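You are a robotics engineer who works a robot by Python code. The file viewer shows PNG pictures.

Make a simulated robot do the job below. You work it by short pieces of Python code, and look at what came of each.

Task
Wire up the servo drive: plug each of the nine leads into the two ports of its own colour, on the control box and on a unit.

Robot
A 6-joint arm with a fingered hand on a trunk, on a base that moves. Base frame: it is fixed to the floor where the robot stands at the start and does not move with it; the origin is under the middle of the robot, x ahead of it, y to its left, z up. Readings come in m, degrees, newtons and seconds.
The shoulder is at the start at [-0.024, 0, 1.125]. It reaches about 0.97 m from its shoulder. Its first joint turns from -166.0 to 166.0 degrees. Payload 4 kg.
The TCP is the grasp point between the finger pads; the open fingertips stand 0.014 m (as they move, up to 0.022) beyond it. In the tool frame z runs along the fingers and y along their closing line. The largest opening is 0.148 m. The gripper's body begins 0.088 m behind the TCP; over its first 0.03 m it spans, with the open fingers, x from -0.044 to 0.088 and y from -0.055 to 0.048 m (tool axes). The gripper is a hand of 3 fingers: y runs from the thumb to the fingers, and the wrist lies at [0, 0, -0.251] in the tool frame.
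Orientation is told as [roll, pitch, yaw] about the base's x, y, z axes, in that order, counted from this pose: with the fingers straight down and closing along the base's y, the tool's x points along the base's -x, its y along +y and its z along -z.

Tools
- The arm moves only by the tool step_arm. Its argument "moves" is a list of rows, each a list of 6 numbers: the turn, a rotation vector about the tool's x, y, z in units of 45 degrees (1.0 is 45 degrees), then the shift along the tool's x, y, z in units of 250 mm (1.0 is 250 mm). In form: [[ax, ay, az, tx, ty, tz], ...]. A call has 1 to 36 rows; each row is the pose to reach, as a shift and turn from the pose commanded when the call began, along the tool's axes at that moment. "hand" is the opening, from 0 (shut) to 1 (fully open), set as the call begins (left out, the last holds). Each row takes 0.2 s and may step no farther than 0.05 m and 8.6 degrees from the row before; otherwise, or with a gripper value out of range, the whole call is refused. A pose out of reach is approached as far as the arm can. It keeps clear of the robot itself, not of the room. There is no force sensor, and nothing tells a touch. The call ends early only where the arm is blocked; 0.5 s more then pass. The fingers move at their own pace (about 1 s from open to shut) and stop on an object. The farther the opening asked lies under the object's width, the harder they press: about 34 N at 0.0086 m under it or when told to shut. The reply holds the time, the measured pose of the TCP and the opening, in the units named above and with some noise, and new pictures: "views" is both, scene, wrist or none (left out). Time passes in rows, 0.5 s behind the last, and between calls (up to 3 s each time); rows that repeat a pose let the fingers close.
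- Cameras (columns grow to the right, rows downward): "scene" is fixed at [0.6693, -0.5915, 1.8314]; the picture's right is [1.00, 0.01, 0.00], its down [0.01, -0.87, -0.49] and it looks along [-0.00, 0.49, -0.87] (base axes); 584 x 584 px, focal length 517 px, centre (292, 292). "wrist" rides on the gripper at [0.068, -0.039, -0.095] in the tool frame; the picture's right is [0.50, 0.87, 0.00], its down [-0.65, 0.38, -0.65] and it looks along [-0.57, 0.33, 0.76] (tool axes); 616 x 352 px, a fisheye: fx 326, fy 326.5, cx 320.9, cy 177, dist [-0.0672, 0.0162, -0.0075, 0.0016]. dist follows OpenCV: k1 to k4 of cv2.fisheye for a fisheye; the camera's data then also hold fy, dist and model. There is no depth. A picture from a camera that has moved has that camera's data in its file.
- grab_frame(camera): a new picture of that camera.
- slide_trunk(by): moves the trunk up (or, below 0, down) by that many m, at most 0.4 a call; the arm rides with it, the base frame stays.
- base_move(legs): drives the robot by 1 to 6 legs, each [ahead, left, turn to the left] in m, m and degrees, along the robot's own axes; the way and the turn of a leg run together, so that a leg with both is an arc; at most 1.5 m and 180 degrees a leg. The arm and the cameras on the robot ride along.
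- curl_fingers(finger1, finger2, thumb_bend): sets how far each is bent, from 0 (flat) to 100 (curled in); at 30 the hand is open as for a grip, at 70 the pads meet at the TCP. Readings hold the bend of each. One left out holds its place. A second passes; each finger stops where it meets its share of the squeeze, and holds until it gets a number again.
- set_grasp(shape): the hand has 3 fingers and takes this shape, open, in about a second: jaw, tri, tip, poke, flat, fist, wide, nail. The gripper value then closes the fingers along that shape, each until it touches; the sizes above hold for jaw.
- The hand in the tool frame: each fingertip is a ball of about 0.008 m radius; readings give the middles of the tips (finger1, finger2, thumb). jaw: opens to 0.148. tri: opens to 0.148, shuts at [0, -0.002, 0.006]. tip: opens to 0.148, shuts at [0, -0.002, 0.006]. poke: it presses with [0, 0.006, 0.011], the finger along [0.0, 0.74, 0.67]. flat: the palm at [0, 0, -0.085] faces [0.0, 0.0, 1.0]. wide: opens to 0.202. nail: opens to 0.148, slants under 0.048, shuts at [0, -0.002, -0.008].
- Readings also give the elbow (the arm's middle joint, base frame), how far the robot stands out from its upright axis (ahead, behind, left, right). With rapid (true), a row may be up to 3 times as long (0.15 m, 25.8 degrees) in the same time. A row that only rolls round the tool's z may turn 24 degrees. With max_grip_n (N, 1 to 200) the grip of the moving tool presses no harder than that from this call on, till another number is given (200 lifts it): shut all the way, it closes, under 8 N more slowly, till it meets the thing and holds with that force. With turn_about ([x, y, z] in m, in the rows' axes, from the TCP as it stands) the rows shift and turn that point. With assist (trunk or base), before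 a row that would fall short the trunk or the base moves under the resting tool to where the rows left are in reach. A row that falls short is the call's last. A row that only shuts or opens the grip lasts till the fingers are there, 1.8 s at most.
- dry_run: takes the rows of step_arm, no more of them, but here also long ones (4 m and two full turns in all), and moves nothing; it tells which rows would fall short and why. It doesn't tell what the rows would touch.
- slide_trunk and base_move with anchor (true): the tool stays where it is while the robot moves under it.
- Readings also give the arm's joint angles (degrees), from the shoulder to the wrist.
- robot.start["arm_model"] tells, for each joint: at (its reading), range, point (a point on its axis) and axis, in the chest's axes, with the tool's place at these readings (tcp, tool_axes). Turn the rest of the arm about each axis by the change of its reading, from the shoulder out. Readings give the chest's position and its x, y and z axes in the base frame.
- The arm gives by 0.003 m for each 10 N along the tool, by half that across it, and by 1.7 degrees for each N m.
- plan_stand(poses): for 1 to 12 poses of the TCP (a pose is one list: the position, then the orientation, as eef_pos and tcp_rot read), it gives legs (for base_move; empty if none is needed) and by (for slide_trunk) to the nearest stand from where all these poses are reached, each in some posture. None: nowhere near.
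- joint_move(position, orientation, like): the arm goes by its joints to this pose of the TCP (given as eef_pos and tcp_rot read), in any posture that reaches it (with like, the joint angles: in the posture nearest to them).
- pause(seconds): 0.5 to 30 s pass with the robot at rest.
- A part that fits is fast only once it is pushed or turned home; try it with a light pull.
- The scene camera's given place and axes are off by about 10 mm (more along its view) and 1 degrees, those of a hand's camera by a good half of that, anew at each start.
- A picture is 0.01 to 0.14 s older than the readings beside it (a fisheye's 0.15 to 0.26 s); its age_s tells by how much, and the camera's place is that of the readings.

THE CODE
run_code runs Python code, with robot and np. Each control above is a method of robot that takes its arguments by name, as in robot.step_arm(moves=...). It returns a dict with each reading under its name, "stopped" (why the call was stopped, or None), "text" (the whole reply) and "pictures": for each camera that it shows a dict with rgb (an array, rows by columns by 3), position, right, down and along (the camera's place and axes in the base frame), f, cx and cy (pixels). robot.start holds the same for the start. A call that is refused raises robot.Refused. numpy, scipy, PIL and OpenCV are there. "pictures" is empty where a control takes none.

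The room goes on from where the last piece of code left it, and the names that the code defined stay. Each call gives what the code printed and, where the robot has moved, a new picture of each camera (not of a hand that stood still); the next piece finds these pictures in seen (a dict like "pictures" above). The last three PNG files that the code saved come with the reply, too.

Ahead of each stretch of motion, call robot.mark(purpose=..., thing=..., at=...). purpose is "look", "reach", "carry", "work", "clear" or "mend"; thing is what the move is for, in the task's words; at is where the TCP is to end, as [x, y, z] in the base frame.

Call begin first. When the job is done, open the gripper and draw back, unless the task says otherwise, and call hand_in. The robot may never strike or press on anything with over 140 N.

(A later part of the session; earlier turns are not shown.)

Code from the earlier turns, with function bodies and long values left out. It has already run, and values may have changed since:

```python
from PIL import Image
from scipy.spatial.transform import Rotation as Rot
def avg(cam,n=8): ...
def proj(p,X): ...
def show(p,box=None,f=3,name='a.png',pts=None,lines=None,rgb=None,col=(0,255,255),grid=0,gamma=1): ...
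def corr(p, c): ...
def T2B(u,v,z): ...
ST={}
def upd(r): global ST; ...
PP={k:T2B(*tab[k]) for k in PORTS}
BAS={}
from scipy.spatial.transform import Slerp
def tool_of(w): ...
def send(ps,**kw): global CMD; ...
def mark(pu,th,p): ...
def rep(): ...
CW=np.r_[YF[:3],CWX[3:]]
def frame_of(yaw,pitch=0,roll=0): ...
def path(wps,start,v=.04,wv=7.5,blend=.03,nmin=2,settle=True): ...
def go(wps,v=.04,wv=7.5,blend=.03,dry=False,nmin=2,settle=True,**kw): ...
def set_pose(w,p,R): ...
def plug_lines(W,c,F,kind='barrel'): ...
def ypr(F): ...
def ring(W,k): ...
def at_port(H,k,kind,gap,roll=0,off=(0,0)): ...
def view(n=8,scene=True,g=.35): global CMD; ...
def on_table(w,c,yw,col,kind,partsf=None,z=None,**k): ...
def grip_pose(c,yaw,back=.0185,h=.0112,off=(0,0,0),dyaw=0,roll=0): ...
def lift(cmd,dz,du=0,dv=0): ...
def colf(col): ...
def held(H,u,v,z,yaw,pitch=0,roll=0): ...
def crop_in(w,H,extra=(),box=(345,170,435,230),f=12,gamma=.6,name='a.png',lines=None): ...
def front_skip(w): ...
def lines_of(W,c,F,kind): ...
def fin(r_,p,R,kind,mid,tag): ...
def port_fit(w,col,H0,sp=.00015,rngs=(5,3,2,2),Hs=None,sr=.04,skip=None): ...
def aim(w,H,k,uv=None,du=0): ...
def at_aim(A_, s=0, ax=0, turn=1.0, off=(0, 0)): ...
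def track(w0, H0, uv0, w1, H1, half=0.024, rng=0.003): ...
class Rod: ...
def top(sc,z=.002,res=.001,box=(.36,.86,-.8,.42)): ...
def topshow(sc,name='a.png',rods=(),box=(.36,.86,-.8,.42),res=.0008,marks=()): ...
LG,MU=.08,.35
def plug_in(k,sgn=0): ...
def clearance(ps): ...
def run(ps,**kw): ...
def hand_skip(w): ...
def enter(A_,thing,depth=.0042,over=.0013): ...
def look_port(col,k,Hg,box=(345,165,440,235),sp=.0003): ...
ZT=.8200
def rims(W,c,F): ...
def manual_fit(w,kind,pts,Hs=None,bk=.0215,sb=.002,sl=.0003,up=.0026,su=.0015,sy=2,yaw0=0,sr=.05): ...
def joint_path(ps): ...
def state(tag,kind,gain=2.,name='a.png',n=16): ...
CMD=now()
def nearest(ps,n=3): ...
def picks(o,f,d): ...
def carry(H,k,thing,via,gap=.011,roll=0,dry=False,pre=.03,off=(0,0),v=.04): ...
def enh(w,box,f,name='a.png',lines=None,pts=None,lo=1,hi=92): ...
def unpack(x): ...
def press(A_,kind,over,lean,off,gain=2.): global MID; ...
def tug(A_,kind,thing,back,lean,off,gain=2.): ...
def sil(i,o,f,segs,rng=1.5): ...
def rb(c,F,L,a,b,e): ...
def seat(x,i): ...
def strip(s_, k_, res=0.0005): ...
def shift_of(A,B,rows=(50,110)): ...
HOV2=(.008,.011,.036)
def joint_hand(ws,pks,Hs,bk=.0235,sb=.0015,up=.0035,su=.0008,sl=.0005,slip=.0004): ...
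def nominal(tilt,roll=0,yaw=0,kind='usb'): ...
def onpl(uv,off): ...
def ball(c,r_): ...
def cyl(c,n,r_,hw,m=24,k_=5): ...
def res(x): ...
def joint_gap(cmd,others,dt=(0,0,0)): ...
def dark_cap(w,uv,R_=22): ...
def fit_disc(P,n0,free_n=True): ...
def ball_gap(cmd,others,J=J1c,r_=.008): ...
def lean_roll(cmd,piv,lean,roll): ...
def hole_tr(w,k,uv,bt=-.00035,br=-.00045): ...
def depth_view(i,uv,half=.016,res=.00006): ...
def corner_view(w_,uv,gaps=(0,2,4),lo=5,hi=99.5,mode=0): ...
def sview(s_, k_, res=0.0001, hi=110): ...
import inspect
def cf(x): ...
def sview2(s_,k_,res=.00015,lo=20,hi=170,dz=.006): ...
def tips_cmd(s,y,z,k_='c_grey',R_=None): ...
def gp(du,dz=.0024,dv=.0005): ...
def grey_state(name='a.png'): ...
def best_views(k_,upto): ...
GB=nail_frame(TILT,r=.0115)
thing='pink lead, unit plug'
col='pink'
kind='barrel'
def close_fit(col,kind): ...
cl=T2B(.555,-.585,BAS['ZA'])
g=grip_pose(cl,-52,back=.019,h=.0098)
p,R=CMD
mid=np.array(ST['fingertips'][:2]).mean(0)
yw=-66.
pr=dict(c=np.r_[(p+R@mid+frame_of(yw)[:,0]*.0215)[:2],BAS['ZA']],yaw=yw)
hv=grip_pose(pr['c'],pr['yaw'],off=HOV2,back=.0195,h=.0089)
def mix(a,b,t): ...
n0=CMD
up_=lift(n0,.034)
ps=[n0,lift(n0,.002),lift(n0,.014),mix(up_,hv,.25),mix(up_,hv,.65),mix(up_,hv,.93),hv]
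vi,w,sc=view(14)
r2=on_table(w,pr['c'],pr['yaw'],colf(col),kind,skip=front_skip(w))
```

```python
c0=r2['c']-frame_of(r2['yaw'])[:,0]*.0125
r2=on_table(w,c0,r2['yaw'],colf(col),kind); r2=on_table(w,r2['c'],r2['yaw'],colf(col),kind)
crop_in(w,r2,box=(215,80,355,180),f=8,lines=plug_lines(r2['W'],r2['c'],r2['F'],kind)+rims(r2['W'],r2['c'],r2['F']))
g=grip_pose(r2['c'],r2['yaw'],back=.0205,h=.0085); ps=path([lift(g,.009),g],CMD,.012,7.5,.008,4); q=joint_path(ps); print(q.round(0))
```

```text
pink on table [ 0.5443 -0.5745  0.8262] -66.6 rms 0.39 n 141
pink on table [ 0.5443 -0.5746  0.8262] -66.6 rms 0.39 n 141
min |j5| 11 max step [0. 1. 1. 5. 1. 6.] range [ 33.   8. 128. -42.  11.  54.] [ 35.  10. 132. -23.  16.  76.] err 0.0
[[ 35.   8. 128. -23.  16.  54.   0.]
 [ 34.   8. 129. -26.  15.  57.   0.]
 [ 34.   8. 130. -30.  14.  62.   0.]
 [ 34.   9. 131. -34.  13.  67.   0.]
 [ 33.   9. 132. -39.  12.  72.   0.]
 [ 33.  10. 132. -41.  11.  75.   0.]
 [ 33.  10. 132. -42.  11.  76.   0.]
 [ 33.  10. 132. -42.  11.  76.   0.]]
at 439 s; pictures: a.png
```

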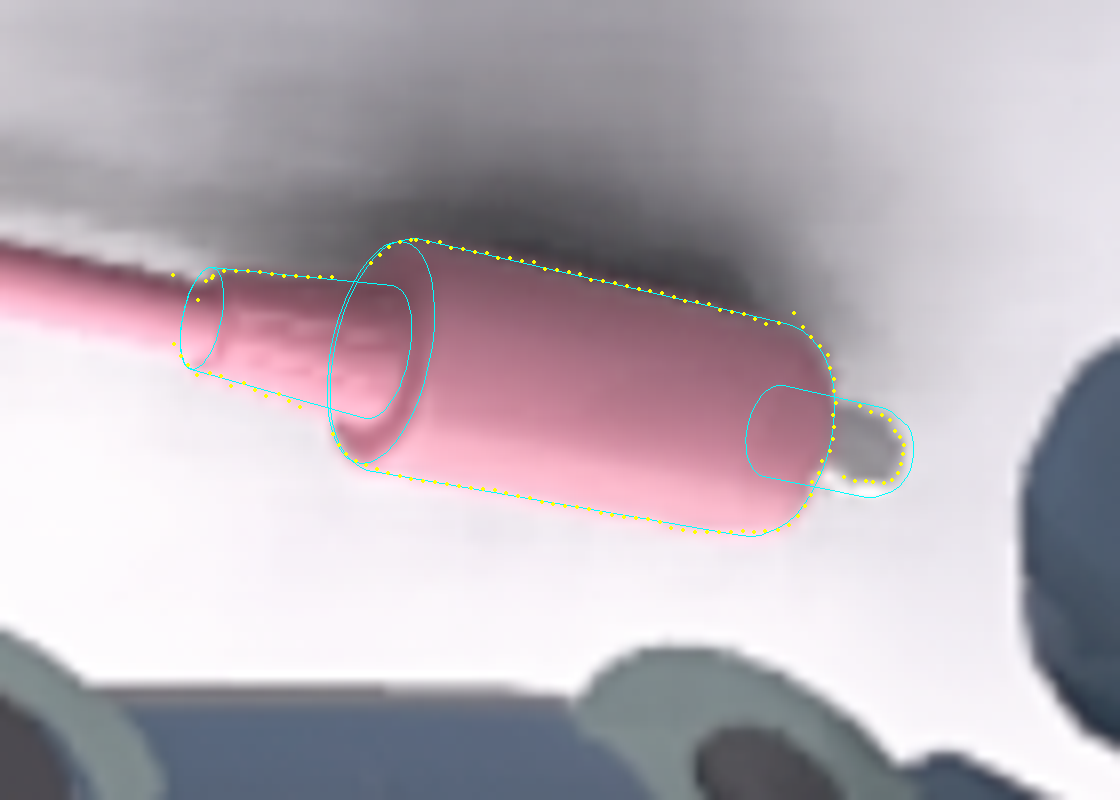

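```python
mark('reach',thing,g[0]); run(ps)
def centring(r2,col,kind):
    vi,w,sc=view(16,False); rep(); p,R=tool_of(w)
    r3=on_table(w,r2['c'],r2['yaw'],colf(col),kind,skip=hand_skip(w)); out=[]
    for r_ in(r2,r3):
        b=r_['c']-r_['F'][:,0]*.019; out.append((((b-(p+R@np.array([0,.006,-.008])))@frame_of(r2['yaw']))*1000).round(1))
    print('boot rel. contact point: from hover',out[0],'from here',out[1],'hand yaw',ypr(R@GB[1])[0] if True else 0)
    crop_in(w,r3,box=(290,140,420,220),f=9,lines=lines_of(r3['W'],r3['c'],r3['F'],kind)); return r3,w
r3,w=centring(r2,col,kind)
```

```text
tcp(T) [ 0.535  -0.5537  0.8186] err mm [-0.2 -0.  -0.5] deg [0.21 0.07 0.02] q [33.5, 10.2, 0.0, 132.1, -39.9, 10.9, 73.0] bend [69.0, 69.0, 100.0] tips [[0.0165, 0.0105, -0.0075], [-0.0162, 0.0104, -0.0086], [0.0005, 0.0284, -0.0386]]
pink on table [ 0.5449 -0.5732  0.8262] -63.3 rms 0.54 n 56
boot rel. contact point: from hover [ 1.5  0.1 -2.6] from here [ 0.5  0.1 -2.6] hand yaw -66.61178888327291
at 441 s; pictures: scene, wrist, a.png
```

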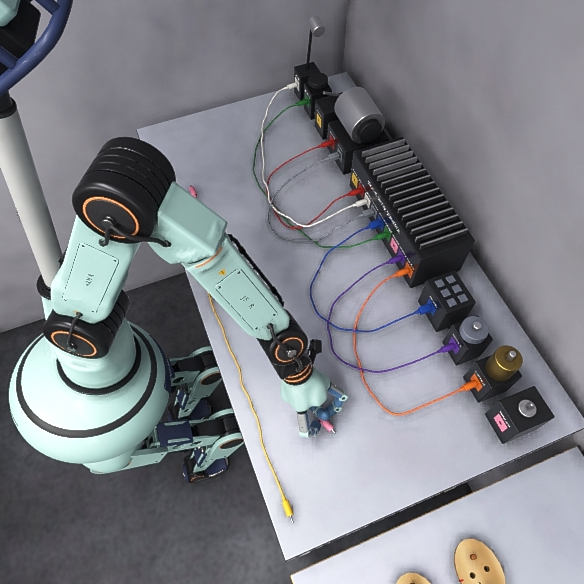

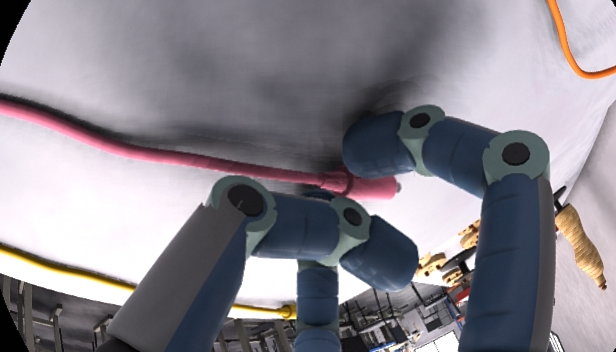

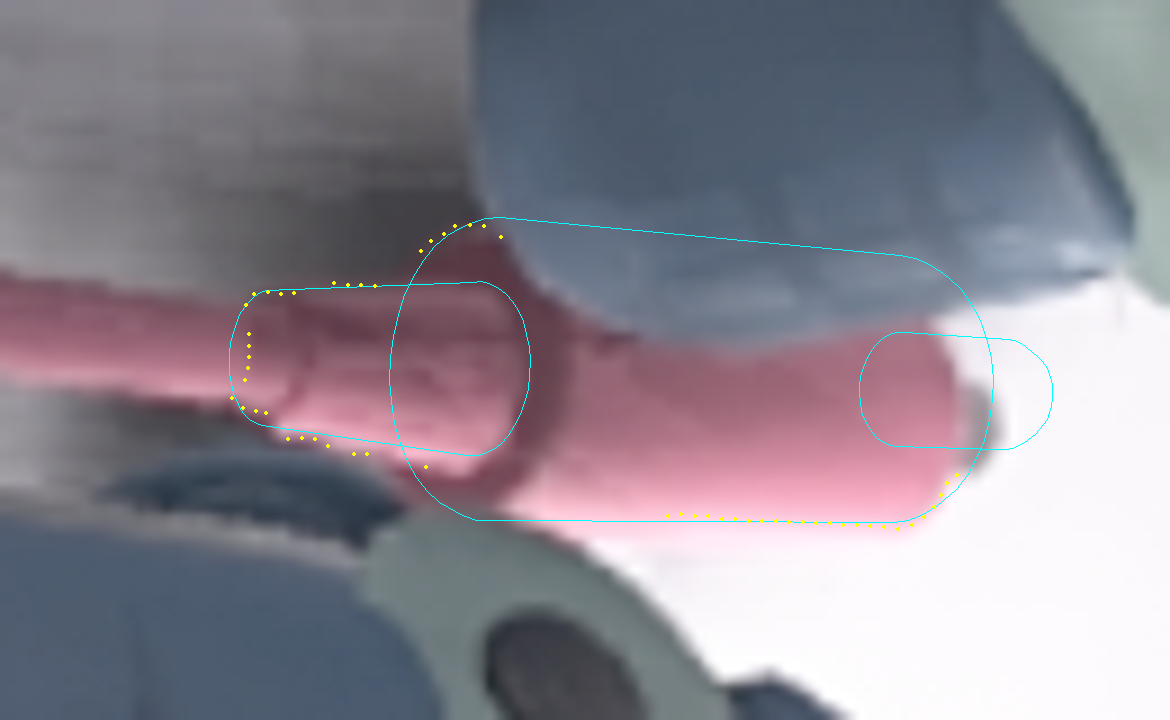

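```python
w=avg('wrist',40); w['st']=dict(ST); set_pose(w,*CMD); W=corr(w,CW)
b=(305,155,415,210)
a=np.array(show(w,b,13,None,rgb=np.clip(w['f32'],0,255).astype(np.uint8),grid=10)); c=np.array(show(w,b,13,None,rgb=np.clip(w['f32'],0,255).astype(np.uint8),lines=lines_of(W,r2['c'],r2['F'],kind)+rims(W,r2['c'],r2['F']),grid=10))
Image.fromarray(np.vstack([a,c])).save('a.png'); sc=avg('scene',16); Image.fromarray(top(sc,res=.00015,box=(.50,.60,-.63,-.51))).save('b.png')
```

```text
at 441 s; pictures: a.png, b.png
```

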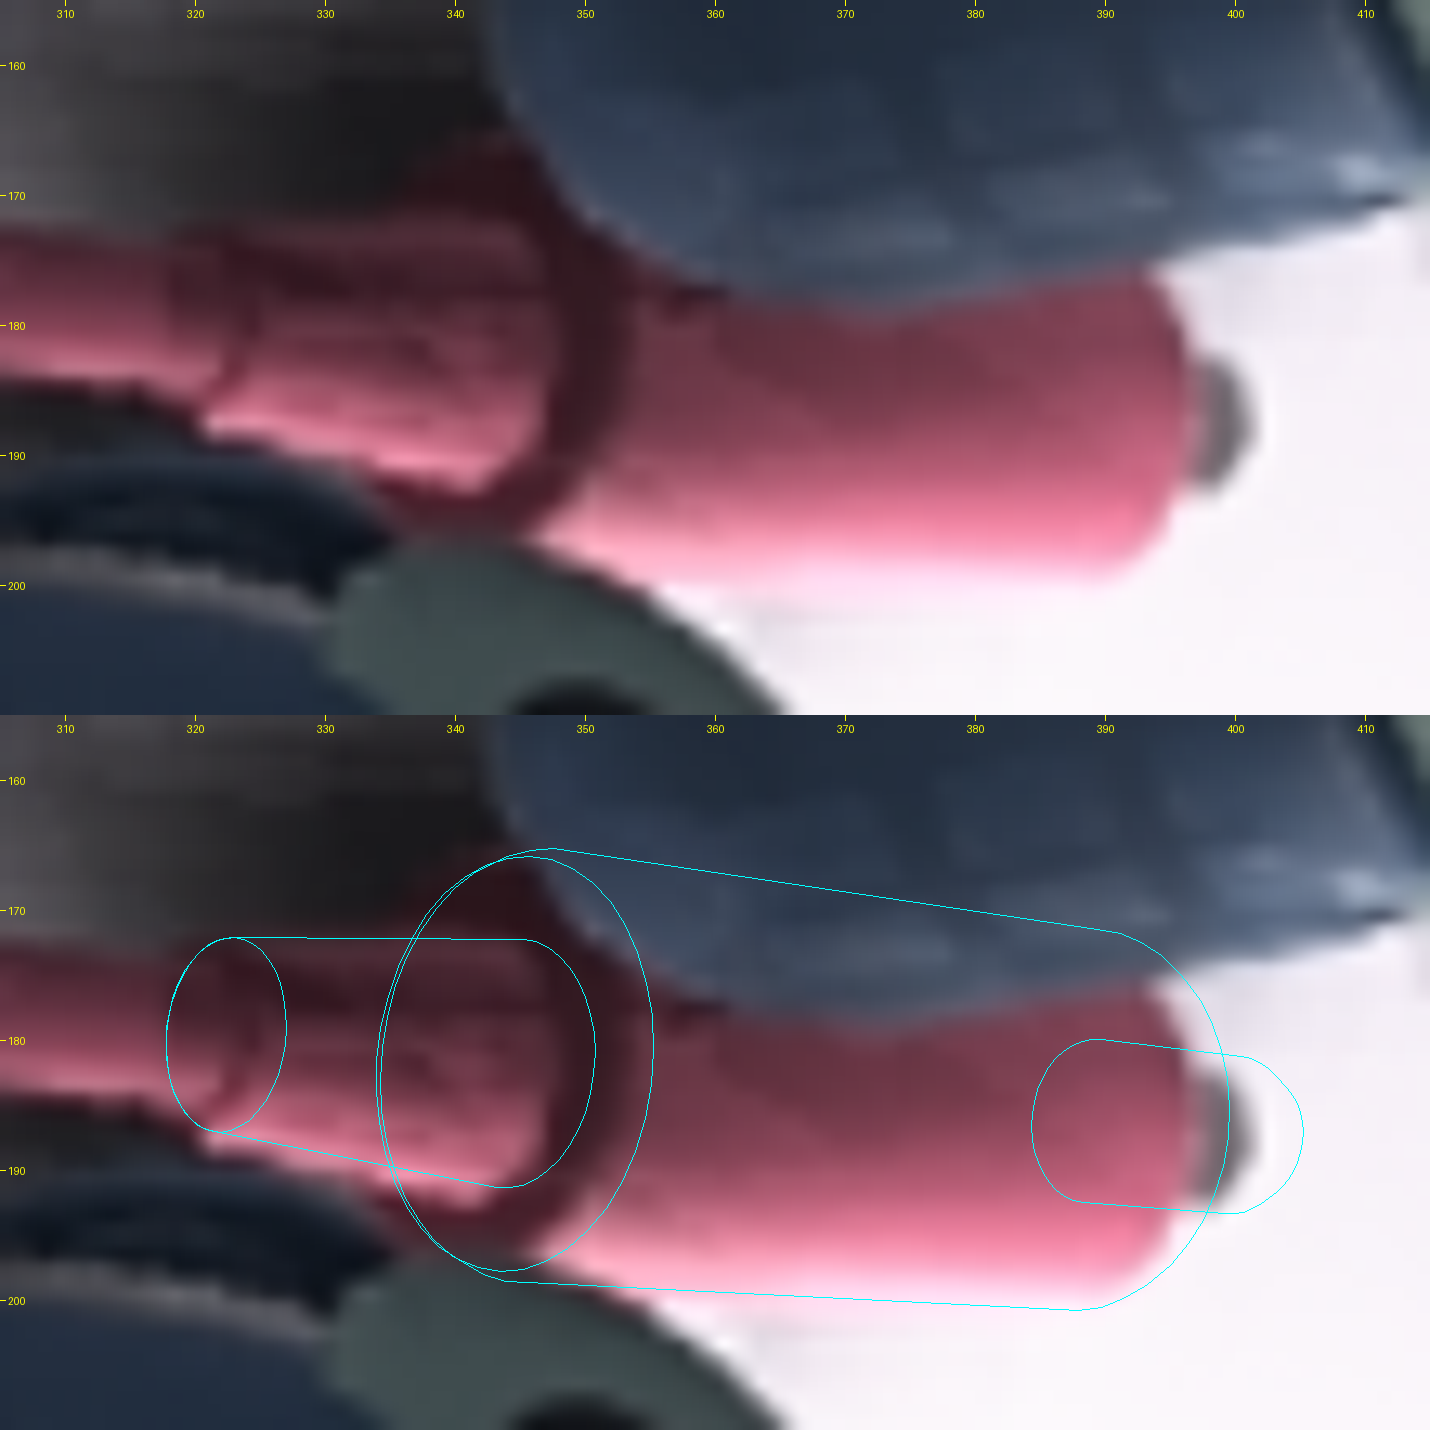

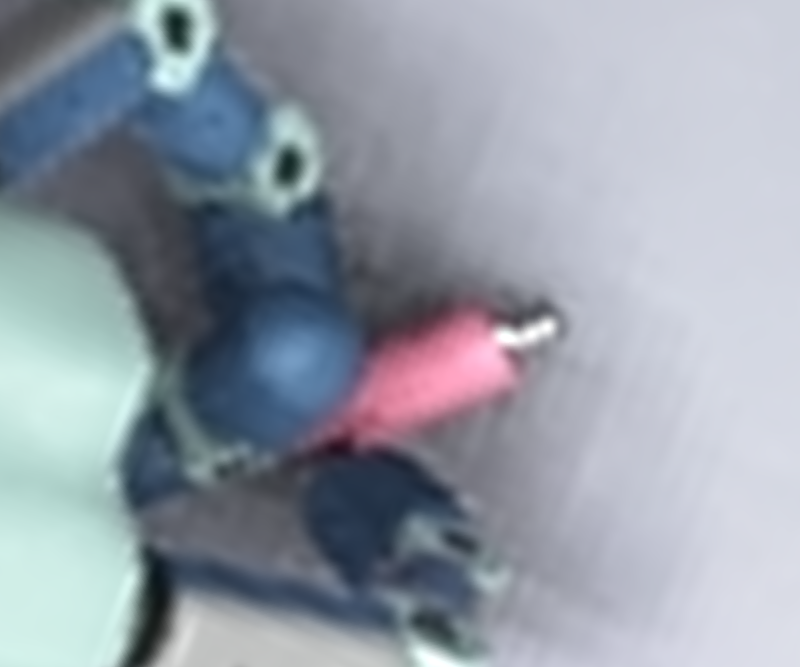

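```python
Hg,wg=close_fit(col,kind)
```

```text
tcp(T) [ 0.5353 -0.554   0.8187] err mm [ 0.1 -0.3 -0.3] deg [0.16 0.14 0.03] q [33.5, 10.3, 0.0, 132.1, -40.2, 10.8, 73.3] bend [75.0, 77.0, 100.0] tips [[0.0097, 0.0011, -0.0134], [-0.0055, 0.0014, -0.0124], [0.0001, 0.0279, -0.0406]]
free tip [ 1.2 40.3  6.7] px [399.5 190.6] c rel. tips [21.5 -0.1 -2.3] yaw -1.1 tilt 23.6 roll 0.0 rms 0.56 n 37 world [ 0.5437 -0.5694  0.8288] [-67.7   0.1  -0.1]
at 442 s; pictures: scene, wrist, a.png
```

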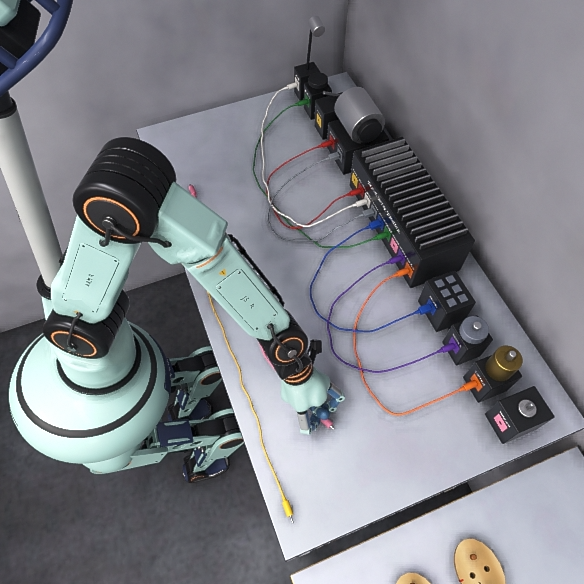

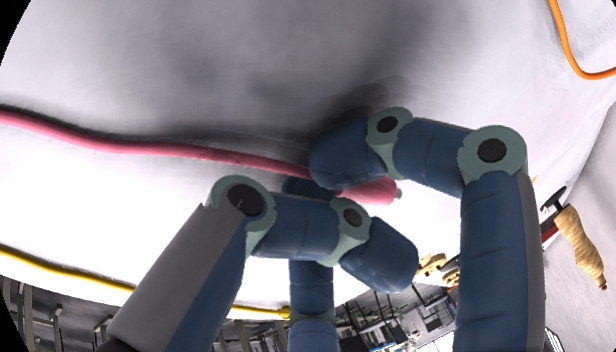

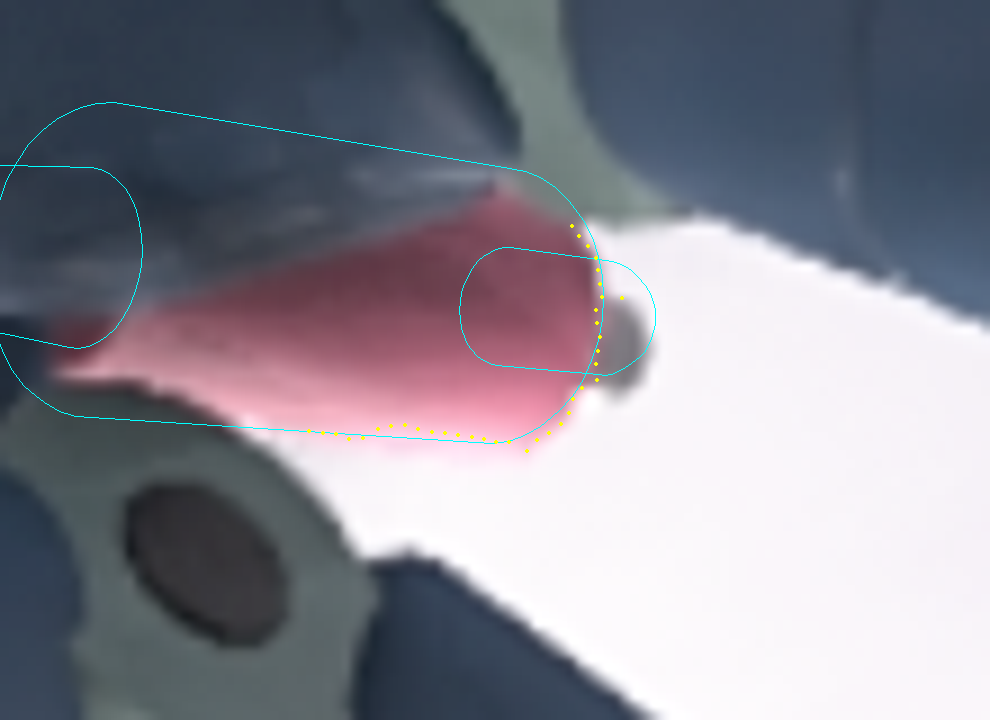

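```python
k='u_pink'
via=[(.56,-.59,.045,-62),(.62,-.655,.095,-38),(.71,-.695,.085,-10),(.765,-.70,.062,0)]
wps=[held(Hg,q[0],q[1],ZT+q[2],q[3]) for q in via]+[at_port(Hg,k,kind,.032,off=(0,.003)),at_port(Hg,k,kind,.012)]
ps=path(wps+[at_port(Hg,k,kind,-.015)],CMD,.04,7.5,.025); q=joint_path(ps); print(q.round(0)); carry(Hg,k,thing,via,gap=.012,pre=.032,dry=True)
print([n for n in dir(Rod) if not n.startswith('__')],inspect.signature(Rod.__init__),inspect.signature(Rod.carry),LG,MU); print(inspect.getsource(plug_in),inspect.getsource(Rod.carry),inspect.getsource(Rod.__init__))
topshow(avg('scene',4),'a.png')
```

```text
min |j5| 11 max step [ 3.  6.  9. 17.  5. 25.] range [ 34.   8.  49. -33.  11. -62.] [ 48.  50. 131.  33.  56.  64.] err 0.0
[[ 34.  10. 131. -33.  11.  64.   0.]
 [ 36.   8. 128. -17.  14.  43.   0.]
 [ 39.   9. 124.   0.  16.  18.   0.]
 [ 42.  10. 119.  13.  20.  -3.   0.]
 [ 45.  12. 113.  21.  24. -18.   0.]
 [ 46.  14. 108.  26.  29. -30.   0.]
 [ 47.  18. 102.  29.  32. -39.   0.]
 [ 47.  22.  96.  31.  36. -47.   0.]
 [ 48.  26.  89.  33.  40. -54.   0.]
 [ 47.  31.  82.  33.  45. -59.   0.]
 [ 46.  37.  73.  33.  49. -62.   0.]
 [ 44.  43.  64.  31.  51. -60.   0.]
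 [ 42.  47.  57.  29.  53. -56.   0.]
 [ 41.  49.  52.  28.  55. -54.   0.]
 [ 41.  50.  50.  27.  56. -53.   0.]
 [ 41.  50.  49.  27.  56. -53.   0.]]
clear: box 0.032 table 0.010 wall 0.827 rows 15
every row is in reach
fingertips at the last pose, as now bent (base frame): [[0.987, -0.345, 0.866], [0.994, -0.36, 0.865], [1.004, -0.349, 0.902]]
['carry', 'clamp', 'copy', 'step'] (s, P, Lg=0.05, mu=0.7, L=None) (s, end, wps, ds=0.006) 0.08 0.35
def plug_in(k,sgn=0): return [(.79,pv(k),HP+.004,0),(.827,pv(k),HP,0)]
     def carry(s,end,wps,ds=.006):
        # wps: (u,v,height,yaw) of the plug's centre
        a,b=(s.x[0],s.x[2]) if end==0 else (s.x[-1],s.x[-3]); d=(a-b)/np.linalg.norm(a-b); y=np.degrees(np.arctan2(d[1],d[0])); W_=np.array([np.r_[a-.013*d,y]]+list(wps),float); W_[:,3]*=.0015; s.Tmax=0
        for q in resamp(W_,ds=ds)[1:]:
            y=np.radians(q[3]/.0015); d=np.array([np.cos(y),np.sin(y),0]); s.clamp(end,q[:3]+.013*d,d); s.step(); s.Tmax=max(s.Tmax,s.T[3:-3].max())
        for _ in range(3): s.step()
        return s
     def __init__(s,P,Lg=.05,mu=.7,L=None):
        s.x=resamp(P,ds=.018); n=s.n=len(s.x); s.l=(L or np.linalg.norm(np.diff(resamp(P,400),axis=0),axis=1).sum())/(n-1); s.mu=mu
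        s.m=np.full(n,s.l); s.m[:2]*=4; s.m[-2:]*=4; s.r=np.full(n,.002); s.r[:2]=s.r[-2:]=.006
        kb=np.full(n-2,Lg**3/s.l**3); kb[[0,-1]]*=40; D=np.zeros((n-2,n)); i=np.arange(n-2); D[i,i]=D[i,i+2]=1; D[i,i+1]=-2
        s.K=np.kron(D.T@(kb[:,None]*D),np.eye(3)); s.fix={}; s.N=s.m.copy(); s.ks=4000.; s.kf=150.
at 442 s; pictures: scene, wrist, a.png
```

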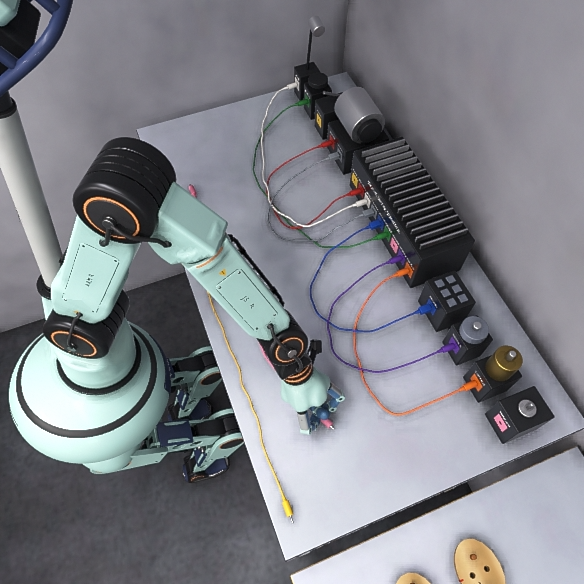

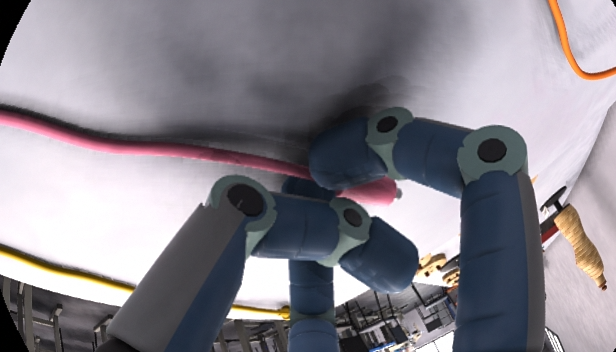

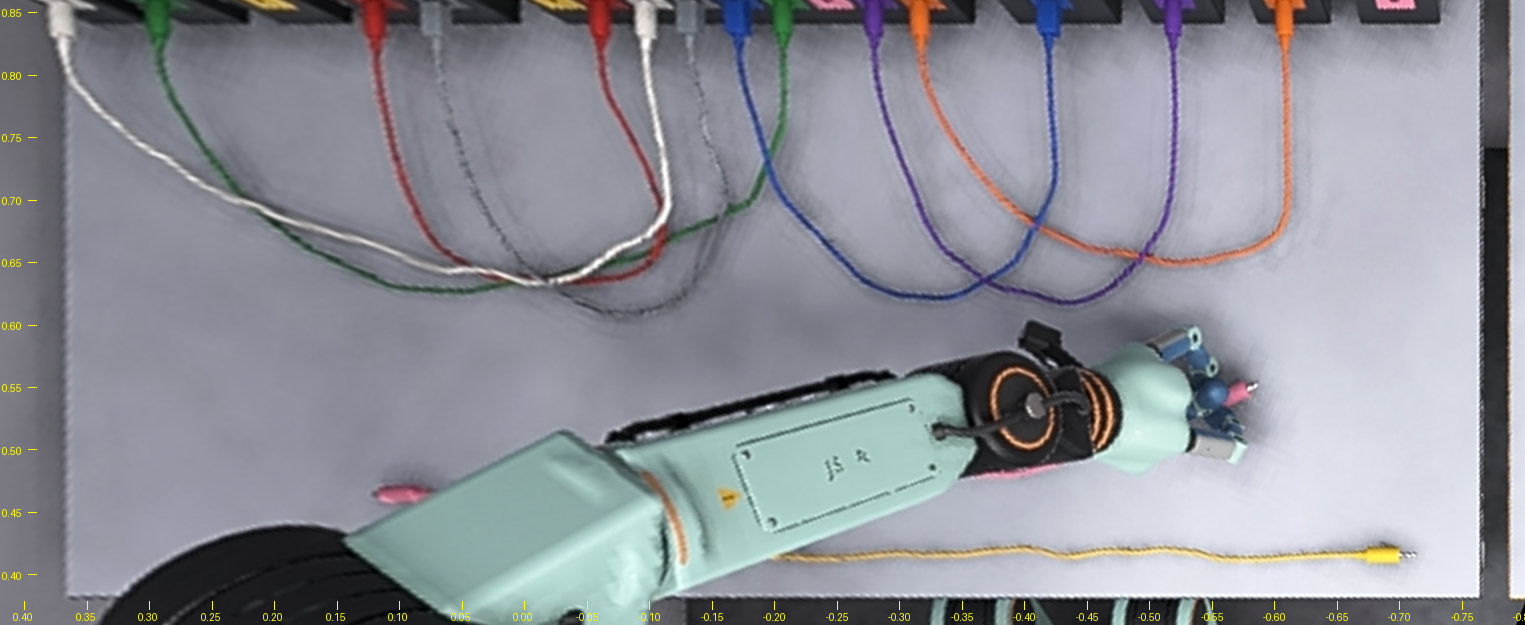

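```python
P=np.array([(.465,.115,.006),(.465,.05,.002),(.465,-.15,.002),(.47,-.30,.002),(.49,-.45,.002),(.535,-.55,.006),(.549,-.582,.006)])
rd=Rod(P,LG,MU).carry(-1,[(q[0],q[1],q[2],q[3]) for q in via]+plug_in(k)); print(rd.x[0].round(3),rd.x[2].round(3),rd.Tmax)
carry(Hg,k,thing,via,gap=.012,pre=.032)
H,A0,w,sc=look_port(col,k,Hg)
```

```text
[ 0.484 -0.134  0.006] [ 0.493 -0.168  0.004] 0.2551982643478473
clear: box 0.032 table 0.010 wall 0.827 rows 15
tcp(T) [ 0.7884 -0.7015  0.8549] err mm [-1.   0.3  1.5] deg [-0.12 -0.07  0.03] q [42.6, 45.6, 0.0, 58.9, 29.7, 52.3, -57.3] bend [75.0, 77.0, 100.0] tips [[0.0097, 0.0011, -0.0134], [-0.0056, -0.0003, -0.013], [0.0001, 0.0279, -0.0406]]
['u_pink 0.85 [-1.3 -0.2]']
cost 197.6 n 710 CW [ 0.0012  0.0014  0.0031 -0.0001  0.003  -0.0029] sd [0.0002 0.0006 0.0006 0.0006 0.0008 0.0006]
  TH 22.11 U0 0.8411 ZP 0.8633 ZA 0.8254 [0.0009 0.0006 0.0007 0.0008] stand [-0.0014 -0.0026  0.0032  0.0047 -0.0038  0.0104 -0.0008 -0.0001 -0.001 ] intr [-0.  0.  0.] HS 0.01461 pitch 0.03501
port tip [-0.6 40.2  6.9] px [396.6 192.8] c rel. tips [22.4  0.1 -2.2] yaw -3.5 tilt 23.9 roll 0.0 rms 0.61 n 29 world [ 0.8066 -0.7005  0.8638] [-2.4 -0.3 -0. ]
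port tip [-0.7 40.1  7.1] px [396.3 192.6] c rel. tips [22.4  0.1 -2.2] yaw -3.6 tilt 24.2 roll -0.0 rms 0.54 n 27 world [ 0.8066 -0.7005  0.8637] [-2.5 -0.6 -0.1]
free tip [ 0.  39.5  6.8] px [396.3 191.5] c rel. tips [21.8 -0.1 -0.6] yaw -2.6 tilt 26.2 roll -0.0 rms 0.53 n 27 world [ 0.8059 -0.7002  0.8645] [-1.5 -2.6 -0.1]
hole px [412.8 193. ] score 1.00 map off [-0.  -0.7 -0.2] tip-hole [-12.35  -0.54   0.37] ray [ 0.81 -0.42 -0.41]
score 0.8466273
at 445 s; pictures: scene, wrist, a.png
```

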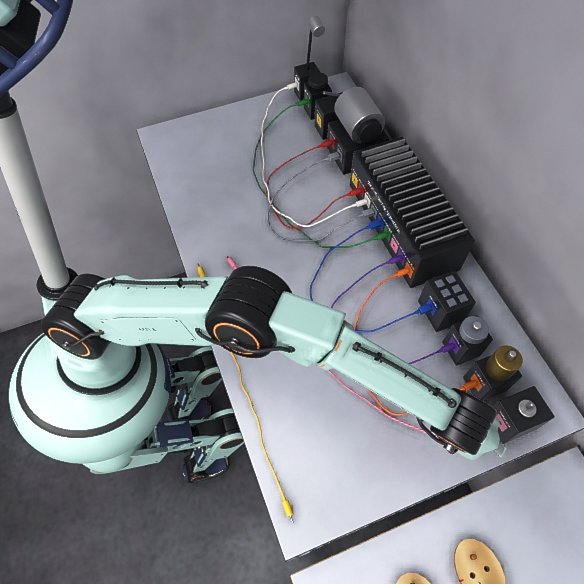

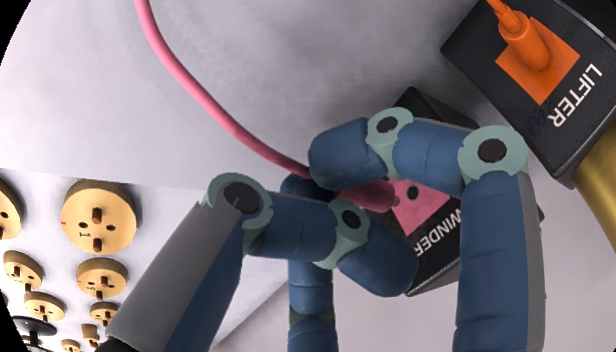

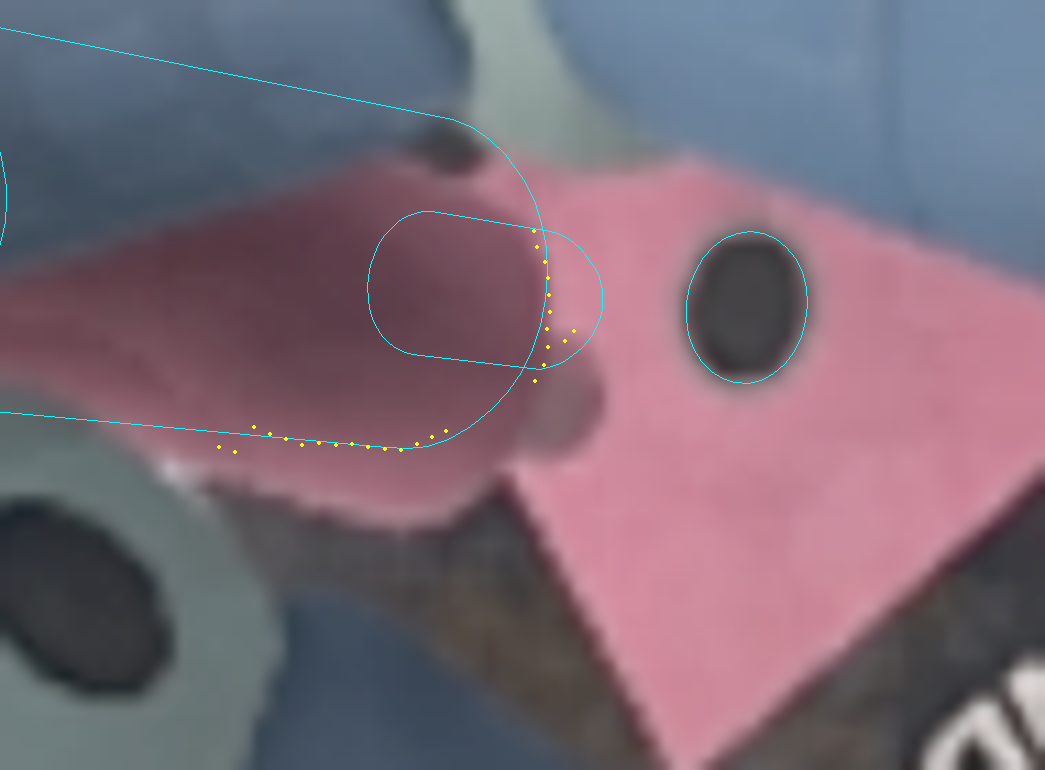

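```python
print(BAS['ZA'])
pts=picks((345,165),11,{0:[(200,482),(260,496),(330,515),(400,531),(450,518),(490,486),(522,420),(540,350),(545,290),(535,245),(500,205),(472,192)],2:[(562,330),(591,355),(604,395),(596,432),(570,457),(540,462)]})
for sy,y0 in((3,-5),(8,-5)):
    Hm=manual_fit(w,kind,pts,Hs=None,bk=.0222,sb=.0015,sl=.0005,up=.0022,su=.0012,sy=sy,yaw0=y0)
crop_in(w,Hm,box=(300,150,440,235),f=9,lines=lines_of(Hm['W'],Hm['c'],Hm['F'],kind)); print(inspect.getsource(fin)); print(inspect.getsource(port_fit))
Image.fromarray(np.hstack([np.array(enh(wg,(270,140,420,220),5,None,hi=70)),np.array(enh(w,(270,140,420,220),5,None,hi=70))])).save('b.png')
```

```text
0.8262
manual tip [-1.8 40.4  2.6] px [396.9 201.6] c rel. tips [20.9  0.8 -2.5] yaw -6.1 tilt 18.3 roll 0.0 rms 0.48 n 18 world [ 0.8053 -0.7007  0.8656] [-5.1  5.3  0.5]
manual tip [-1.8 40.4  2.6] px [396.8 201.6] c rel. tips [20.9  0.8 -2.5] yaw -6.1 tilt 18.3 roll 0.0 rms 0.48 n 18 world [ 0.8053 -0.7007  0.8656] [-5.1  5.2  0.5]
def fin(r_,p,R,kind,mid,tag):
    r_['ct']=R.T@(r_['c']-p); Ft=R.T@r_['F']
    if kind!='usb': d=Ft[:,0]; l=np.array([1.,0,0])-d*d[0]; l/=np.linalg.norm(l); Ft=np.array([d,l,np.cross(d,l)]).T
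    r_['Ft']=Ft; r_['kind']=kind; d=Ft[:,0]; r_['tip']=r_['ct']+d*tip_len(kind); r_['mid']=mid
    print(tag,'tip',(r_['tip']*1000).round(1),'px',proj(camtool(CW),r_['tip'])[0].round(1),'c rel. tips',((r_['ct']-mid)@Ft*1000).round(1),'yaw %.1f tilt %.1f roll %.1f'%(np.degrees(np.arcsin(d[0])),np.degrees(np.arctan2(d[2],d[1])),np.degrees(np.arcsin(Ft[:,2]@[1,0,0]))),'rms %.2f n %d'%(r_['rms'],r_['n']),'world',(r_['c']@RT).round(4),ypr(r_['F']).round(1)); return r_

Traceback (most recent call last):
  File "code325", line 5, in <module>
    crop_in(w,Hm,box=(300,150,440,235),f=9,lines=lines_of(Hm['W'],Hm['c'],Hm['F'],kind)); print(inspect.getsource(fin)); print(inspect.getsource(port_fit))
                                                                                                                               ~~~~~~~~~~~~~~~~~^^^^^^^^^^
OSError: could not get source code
at 445 s; pictures: a.png
```

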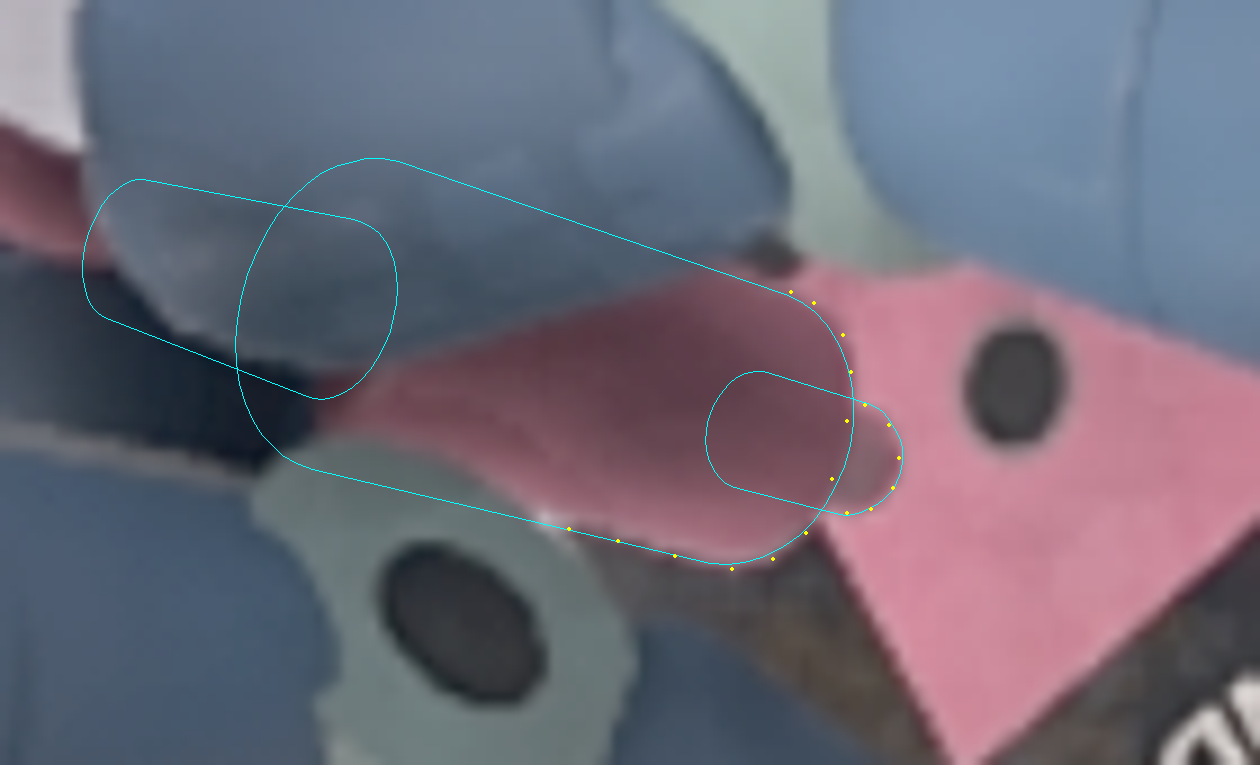

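```python
H=Hm; A0=aim(w,H,k,A0['uv']); nearest([at_aim(A0,0,.009)],3); w0=w
Hp=H; go([at_aim(A0,-.0045)],v=.005,wv=3,nmin=4)
vi,w,sc=view(20,False,None); rep(); uv=track(w0,Hp,A0['uv'],w,Hp); A1=aim(w,Hp,k,uv); REF=(w,Hp,uv)
W=corr(w,CW); p,R=tool_of(w); b=(350,165,430,230)
a=np.array(enh(w,b,9,None,hi=97)); c=np.array(enh(w,b,9,None,hi=97,lines=lines_of(W,p+R@Hp['ct'],R@Hp['Ft'],kind)+[ring(W,k)-proj(W,PP[k])+uv])); Image.fromarray(np.hstack([a,c])).save('a.png')
```

```text
hole px [412.8 193. ] score 1.00 map off [-0.  -0.7 -0.2] tip-hole [-13.86  -1.68   4.52] ray [ 0.81 -0.42 -0.41]
[([-0.048, 0.027, -0.043, 0.011], 'gap 0.0020 h 0.071'), ([-0.034, 0.02, -0.02, 0.009], 'gap 0.0049 h 0.049'), ([0.0, 0.028, -0.039, 0.009], 'gap 0.0069 h 0.070')]
tcp(T) [ 0.7973 -0.7023  0.8556] err mm [-1.  -0.9  0.9] deg [ 0.07 -0.3  -0.3 ] q [41.6, 51.5, 0.0, 45.5, 23.8, 63.1, -54.7] bend [75.0, 77.0, 100.0] tips [[0.0097, 0.0011, -0.0134], [-0.0056, -0.0003, -0.013], [0.0001, 0.0275, -0.0402]]
track 0.95 [-0.69  0.69] [398.96 201.42]
hole px [399.  201.4] score 1.00 map off [-0.  -1.4  0.5] tip-hole [-4.73  1.42  2.21] ray [ 0.79 -0.39 -0.47]
at 447 s; pictures: scene, wrist, a.png
```

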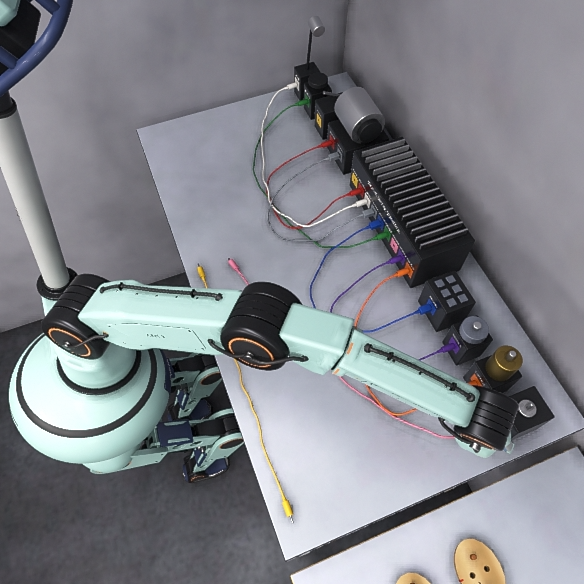

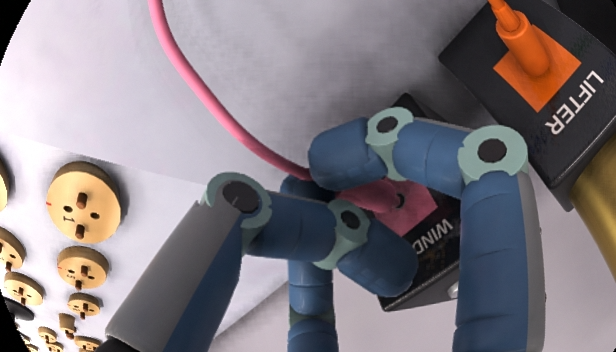

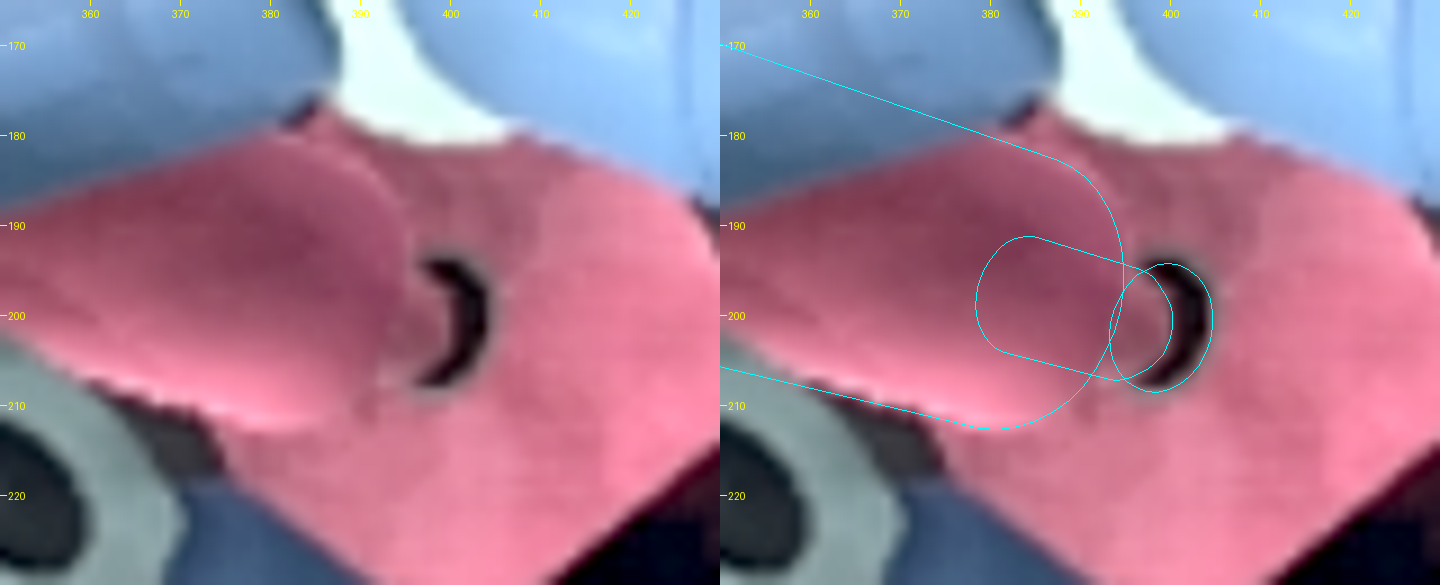

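```python
enter(A1,thing,depth=.0058); w,sc,uv=state('entered',kind,1.6)
```

```text
tcp(T) [ 0.8062 -0.7037  0.8529] err mm [-2.8 -0.6  0.3] deg [-0.27  0.03 -0.04] q [41.0, 54.6, 0.0, 39.4, 22.4, 66.0, -53.1] bend [76.0, 78.0, 100.0] tips [[0.0105, -0.0007, -0.0142], [-0.0063, -0.0016, -0.014], [0.0002, 0.0285, -0.0403]]
track 0.94 [ 2.15 -0.71] [393.79 197.79]
entered flush centre rel. tips [27.6  2.8 -2.9]
at 448 s; pictures: scene, wrist, a.png
```

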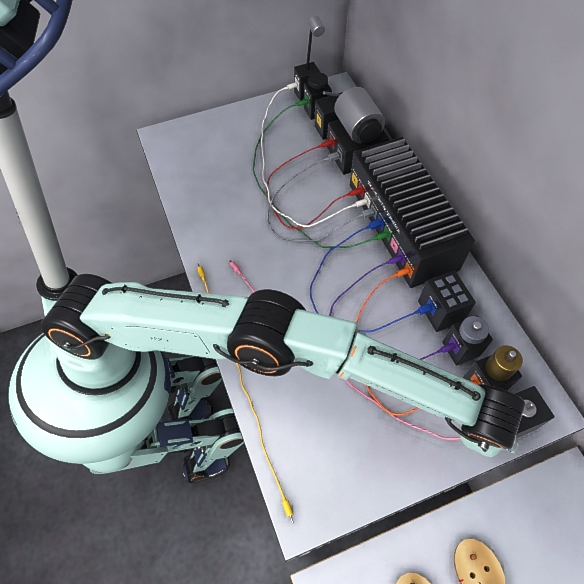

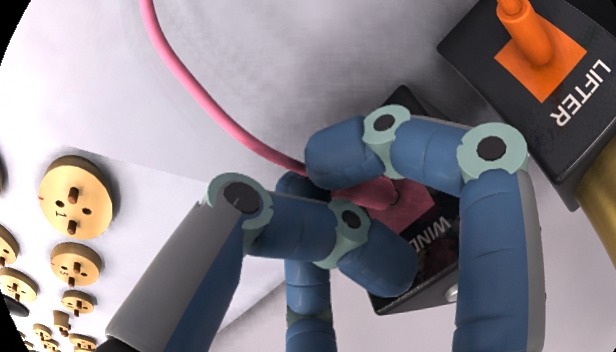

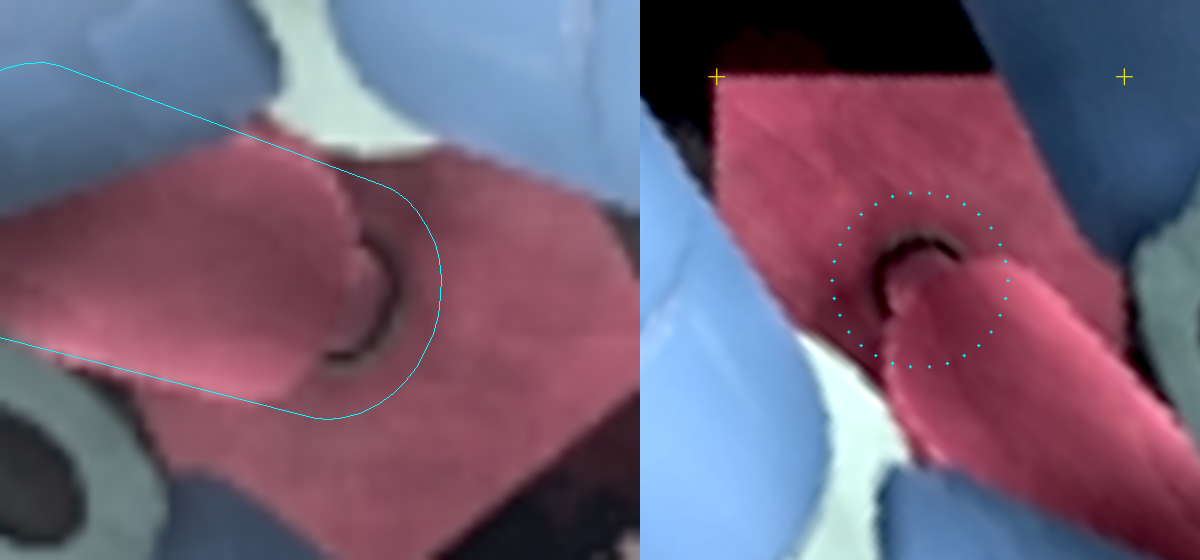

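```python
w,sc,uv=press(A1,kind,.0125,7,(.0024,0),1.6)
```

```text
tcp(T) [ 0.8207 -0.7014  0.8544] err mm [-5.6 -0.8  0.9] deg [ 0.01 -0.18  0.01] q [41.7, 51.8, 0.0, 47.0, 30.2, 57.6, -59.5] bend [77.0, 80.0, 100.0] tips [[0.0112, -0.0052, -0.016], [-0.0057, -0.0081, -0.0169], [-0.0002, 0.0284, -0.0386]]
track 0.81 [2.21 0.24] [366.26 188.47]
pressed flush centre rel. tips [20.7  0.7 -2.4]
[([-0.048, 0.027, -0.043, 0.011], 'gap -0.0020 h 0.074'), ([-0.034, 0.02, -0.02, 0.009], 'gap -0.0019 h 0.052')]
at 450 s; pictures: scene, wrist, a.png
```

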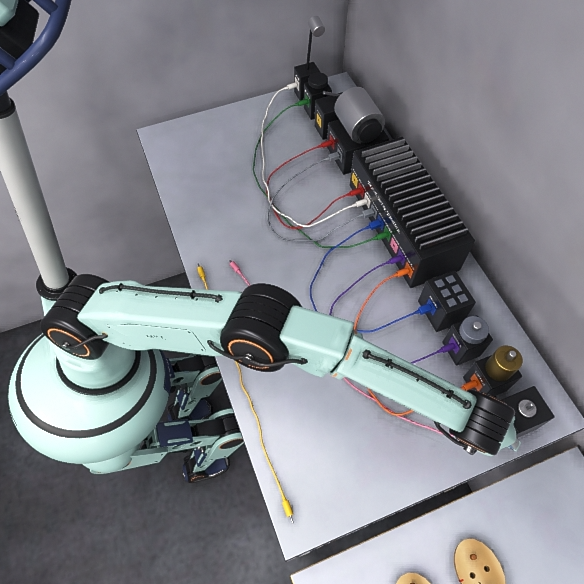

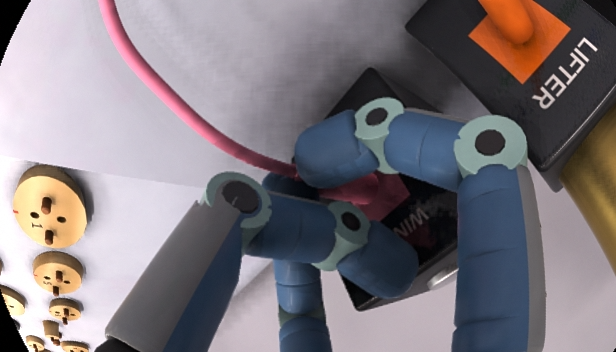

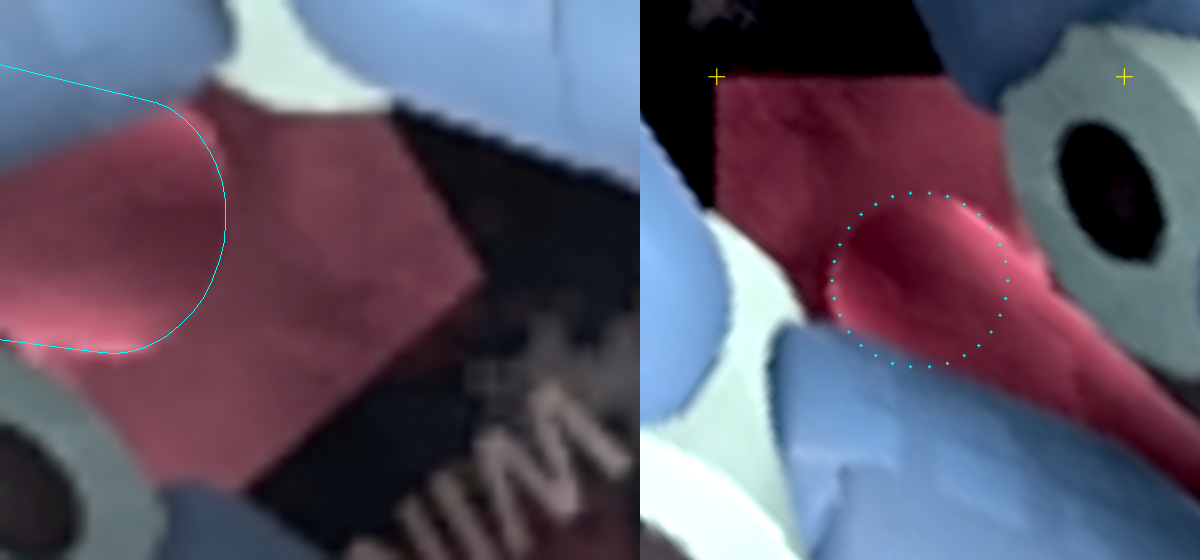

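```python
w,sc,uv=tug(A1,kind,thing,.002,7,(.0022,0),1.6)
```

```text
tcp(T) [ 0.812  -0.6998  0.8545] err mm [0.3 1.  1. ] deg [ 0.01 -0.16  0.03] q [42.1, 49.7, 0.0, 51.2, 31.1, 56.0, -61.2] bend [75.0, 77.0, 100.0] tips [[0.0102, 0.001, -0.0131], [-0.0062, -0.0013, -0.0143], [0.0005, 0.0291, -0.0393]]
track 0.85 [ 1.24 -0.78] [373.74 192.55]
pulled flush centre rel. tips [22.3 -2.  -3.8]
at 452 s; pictures: scene, wrist, a.png
```

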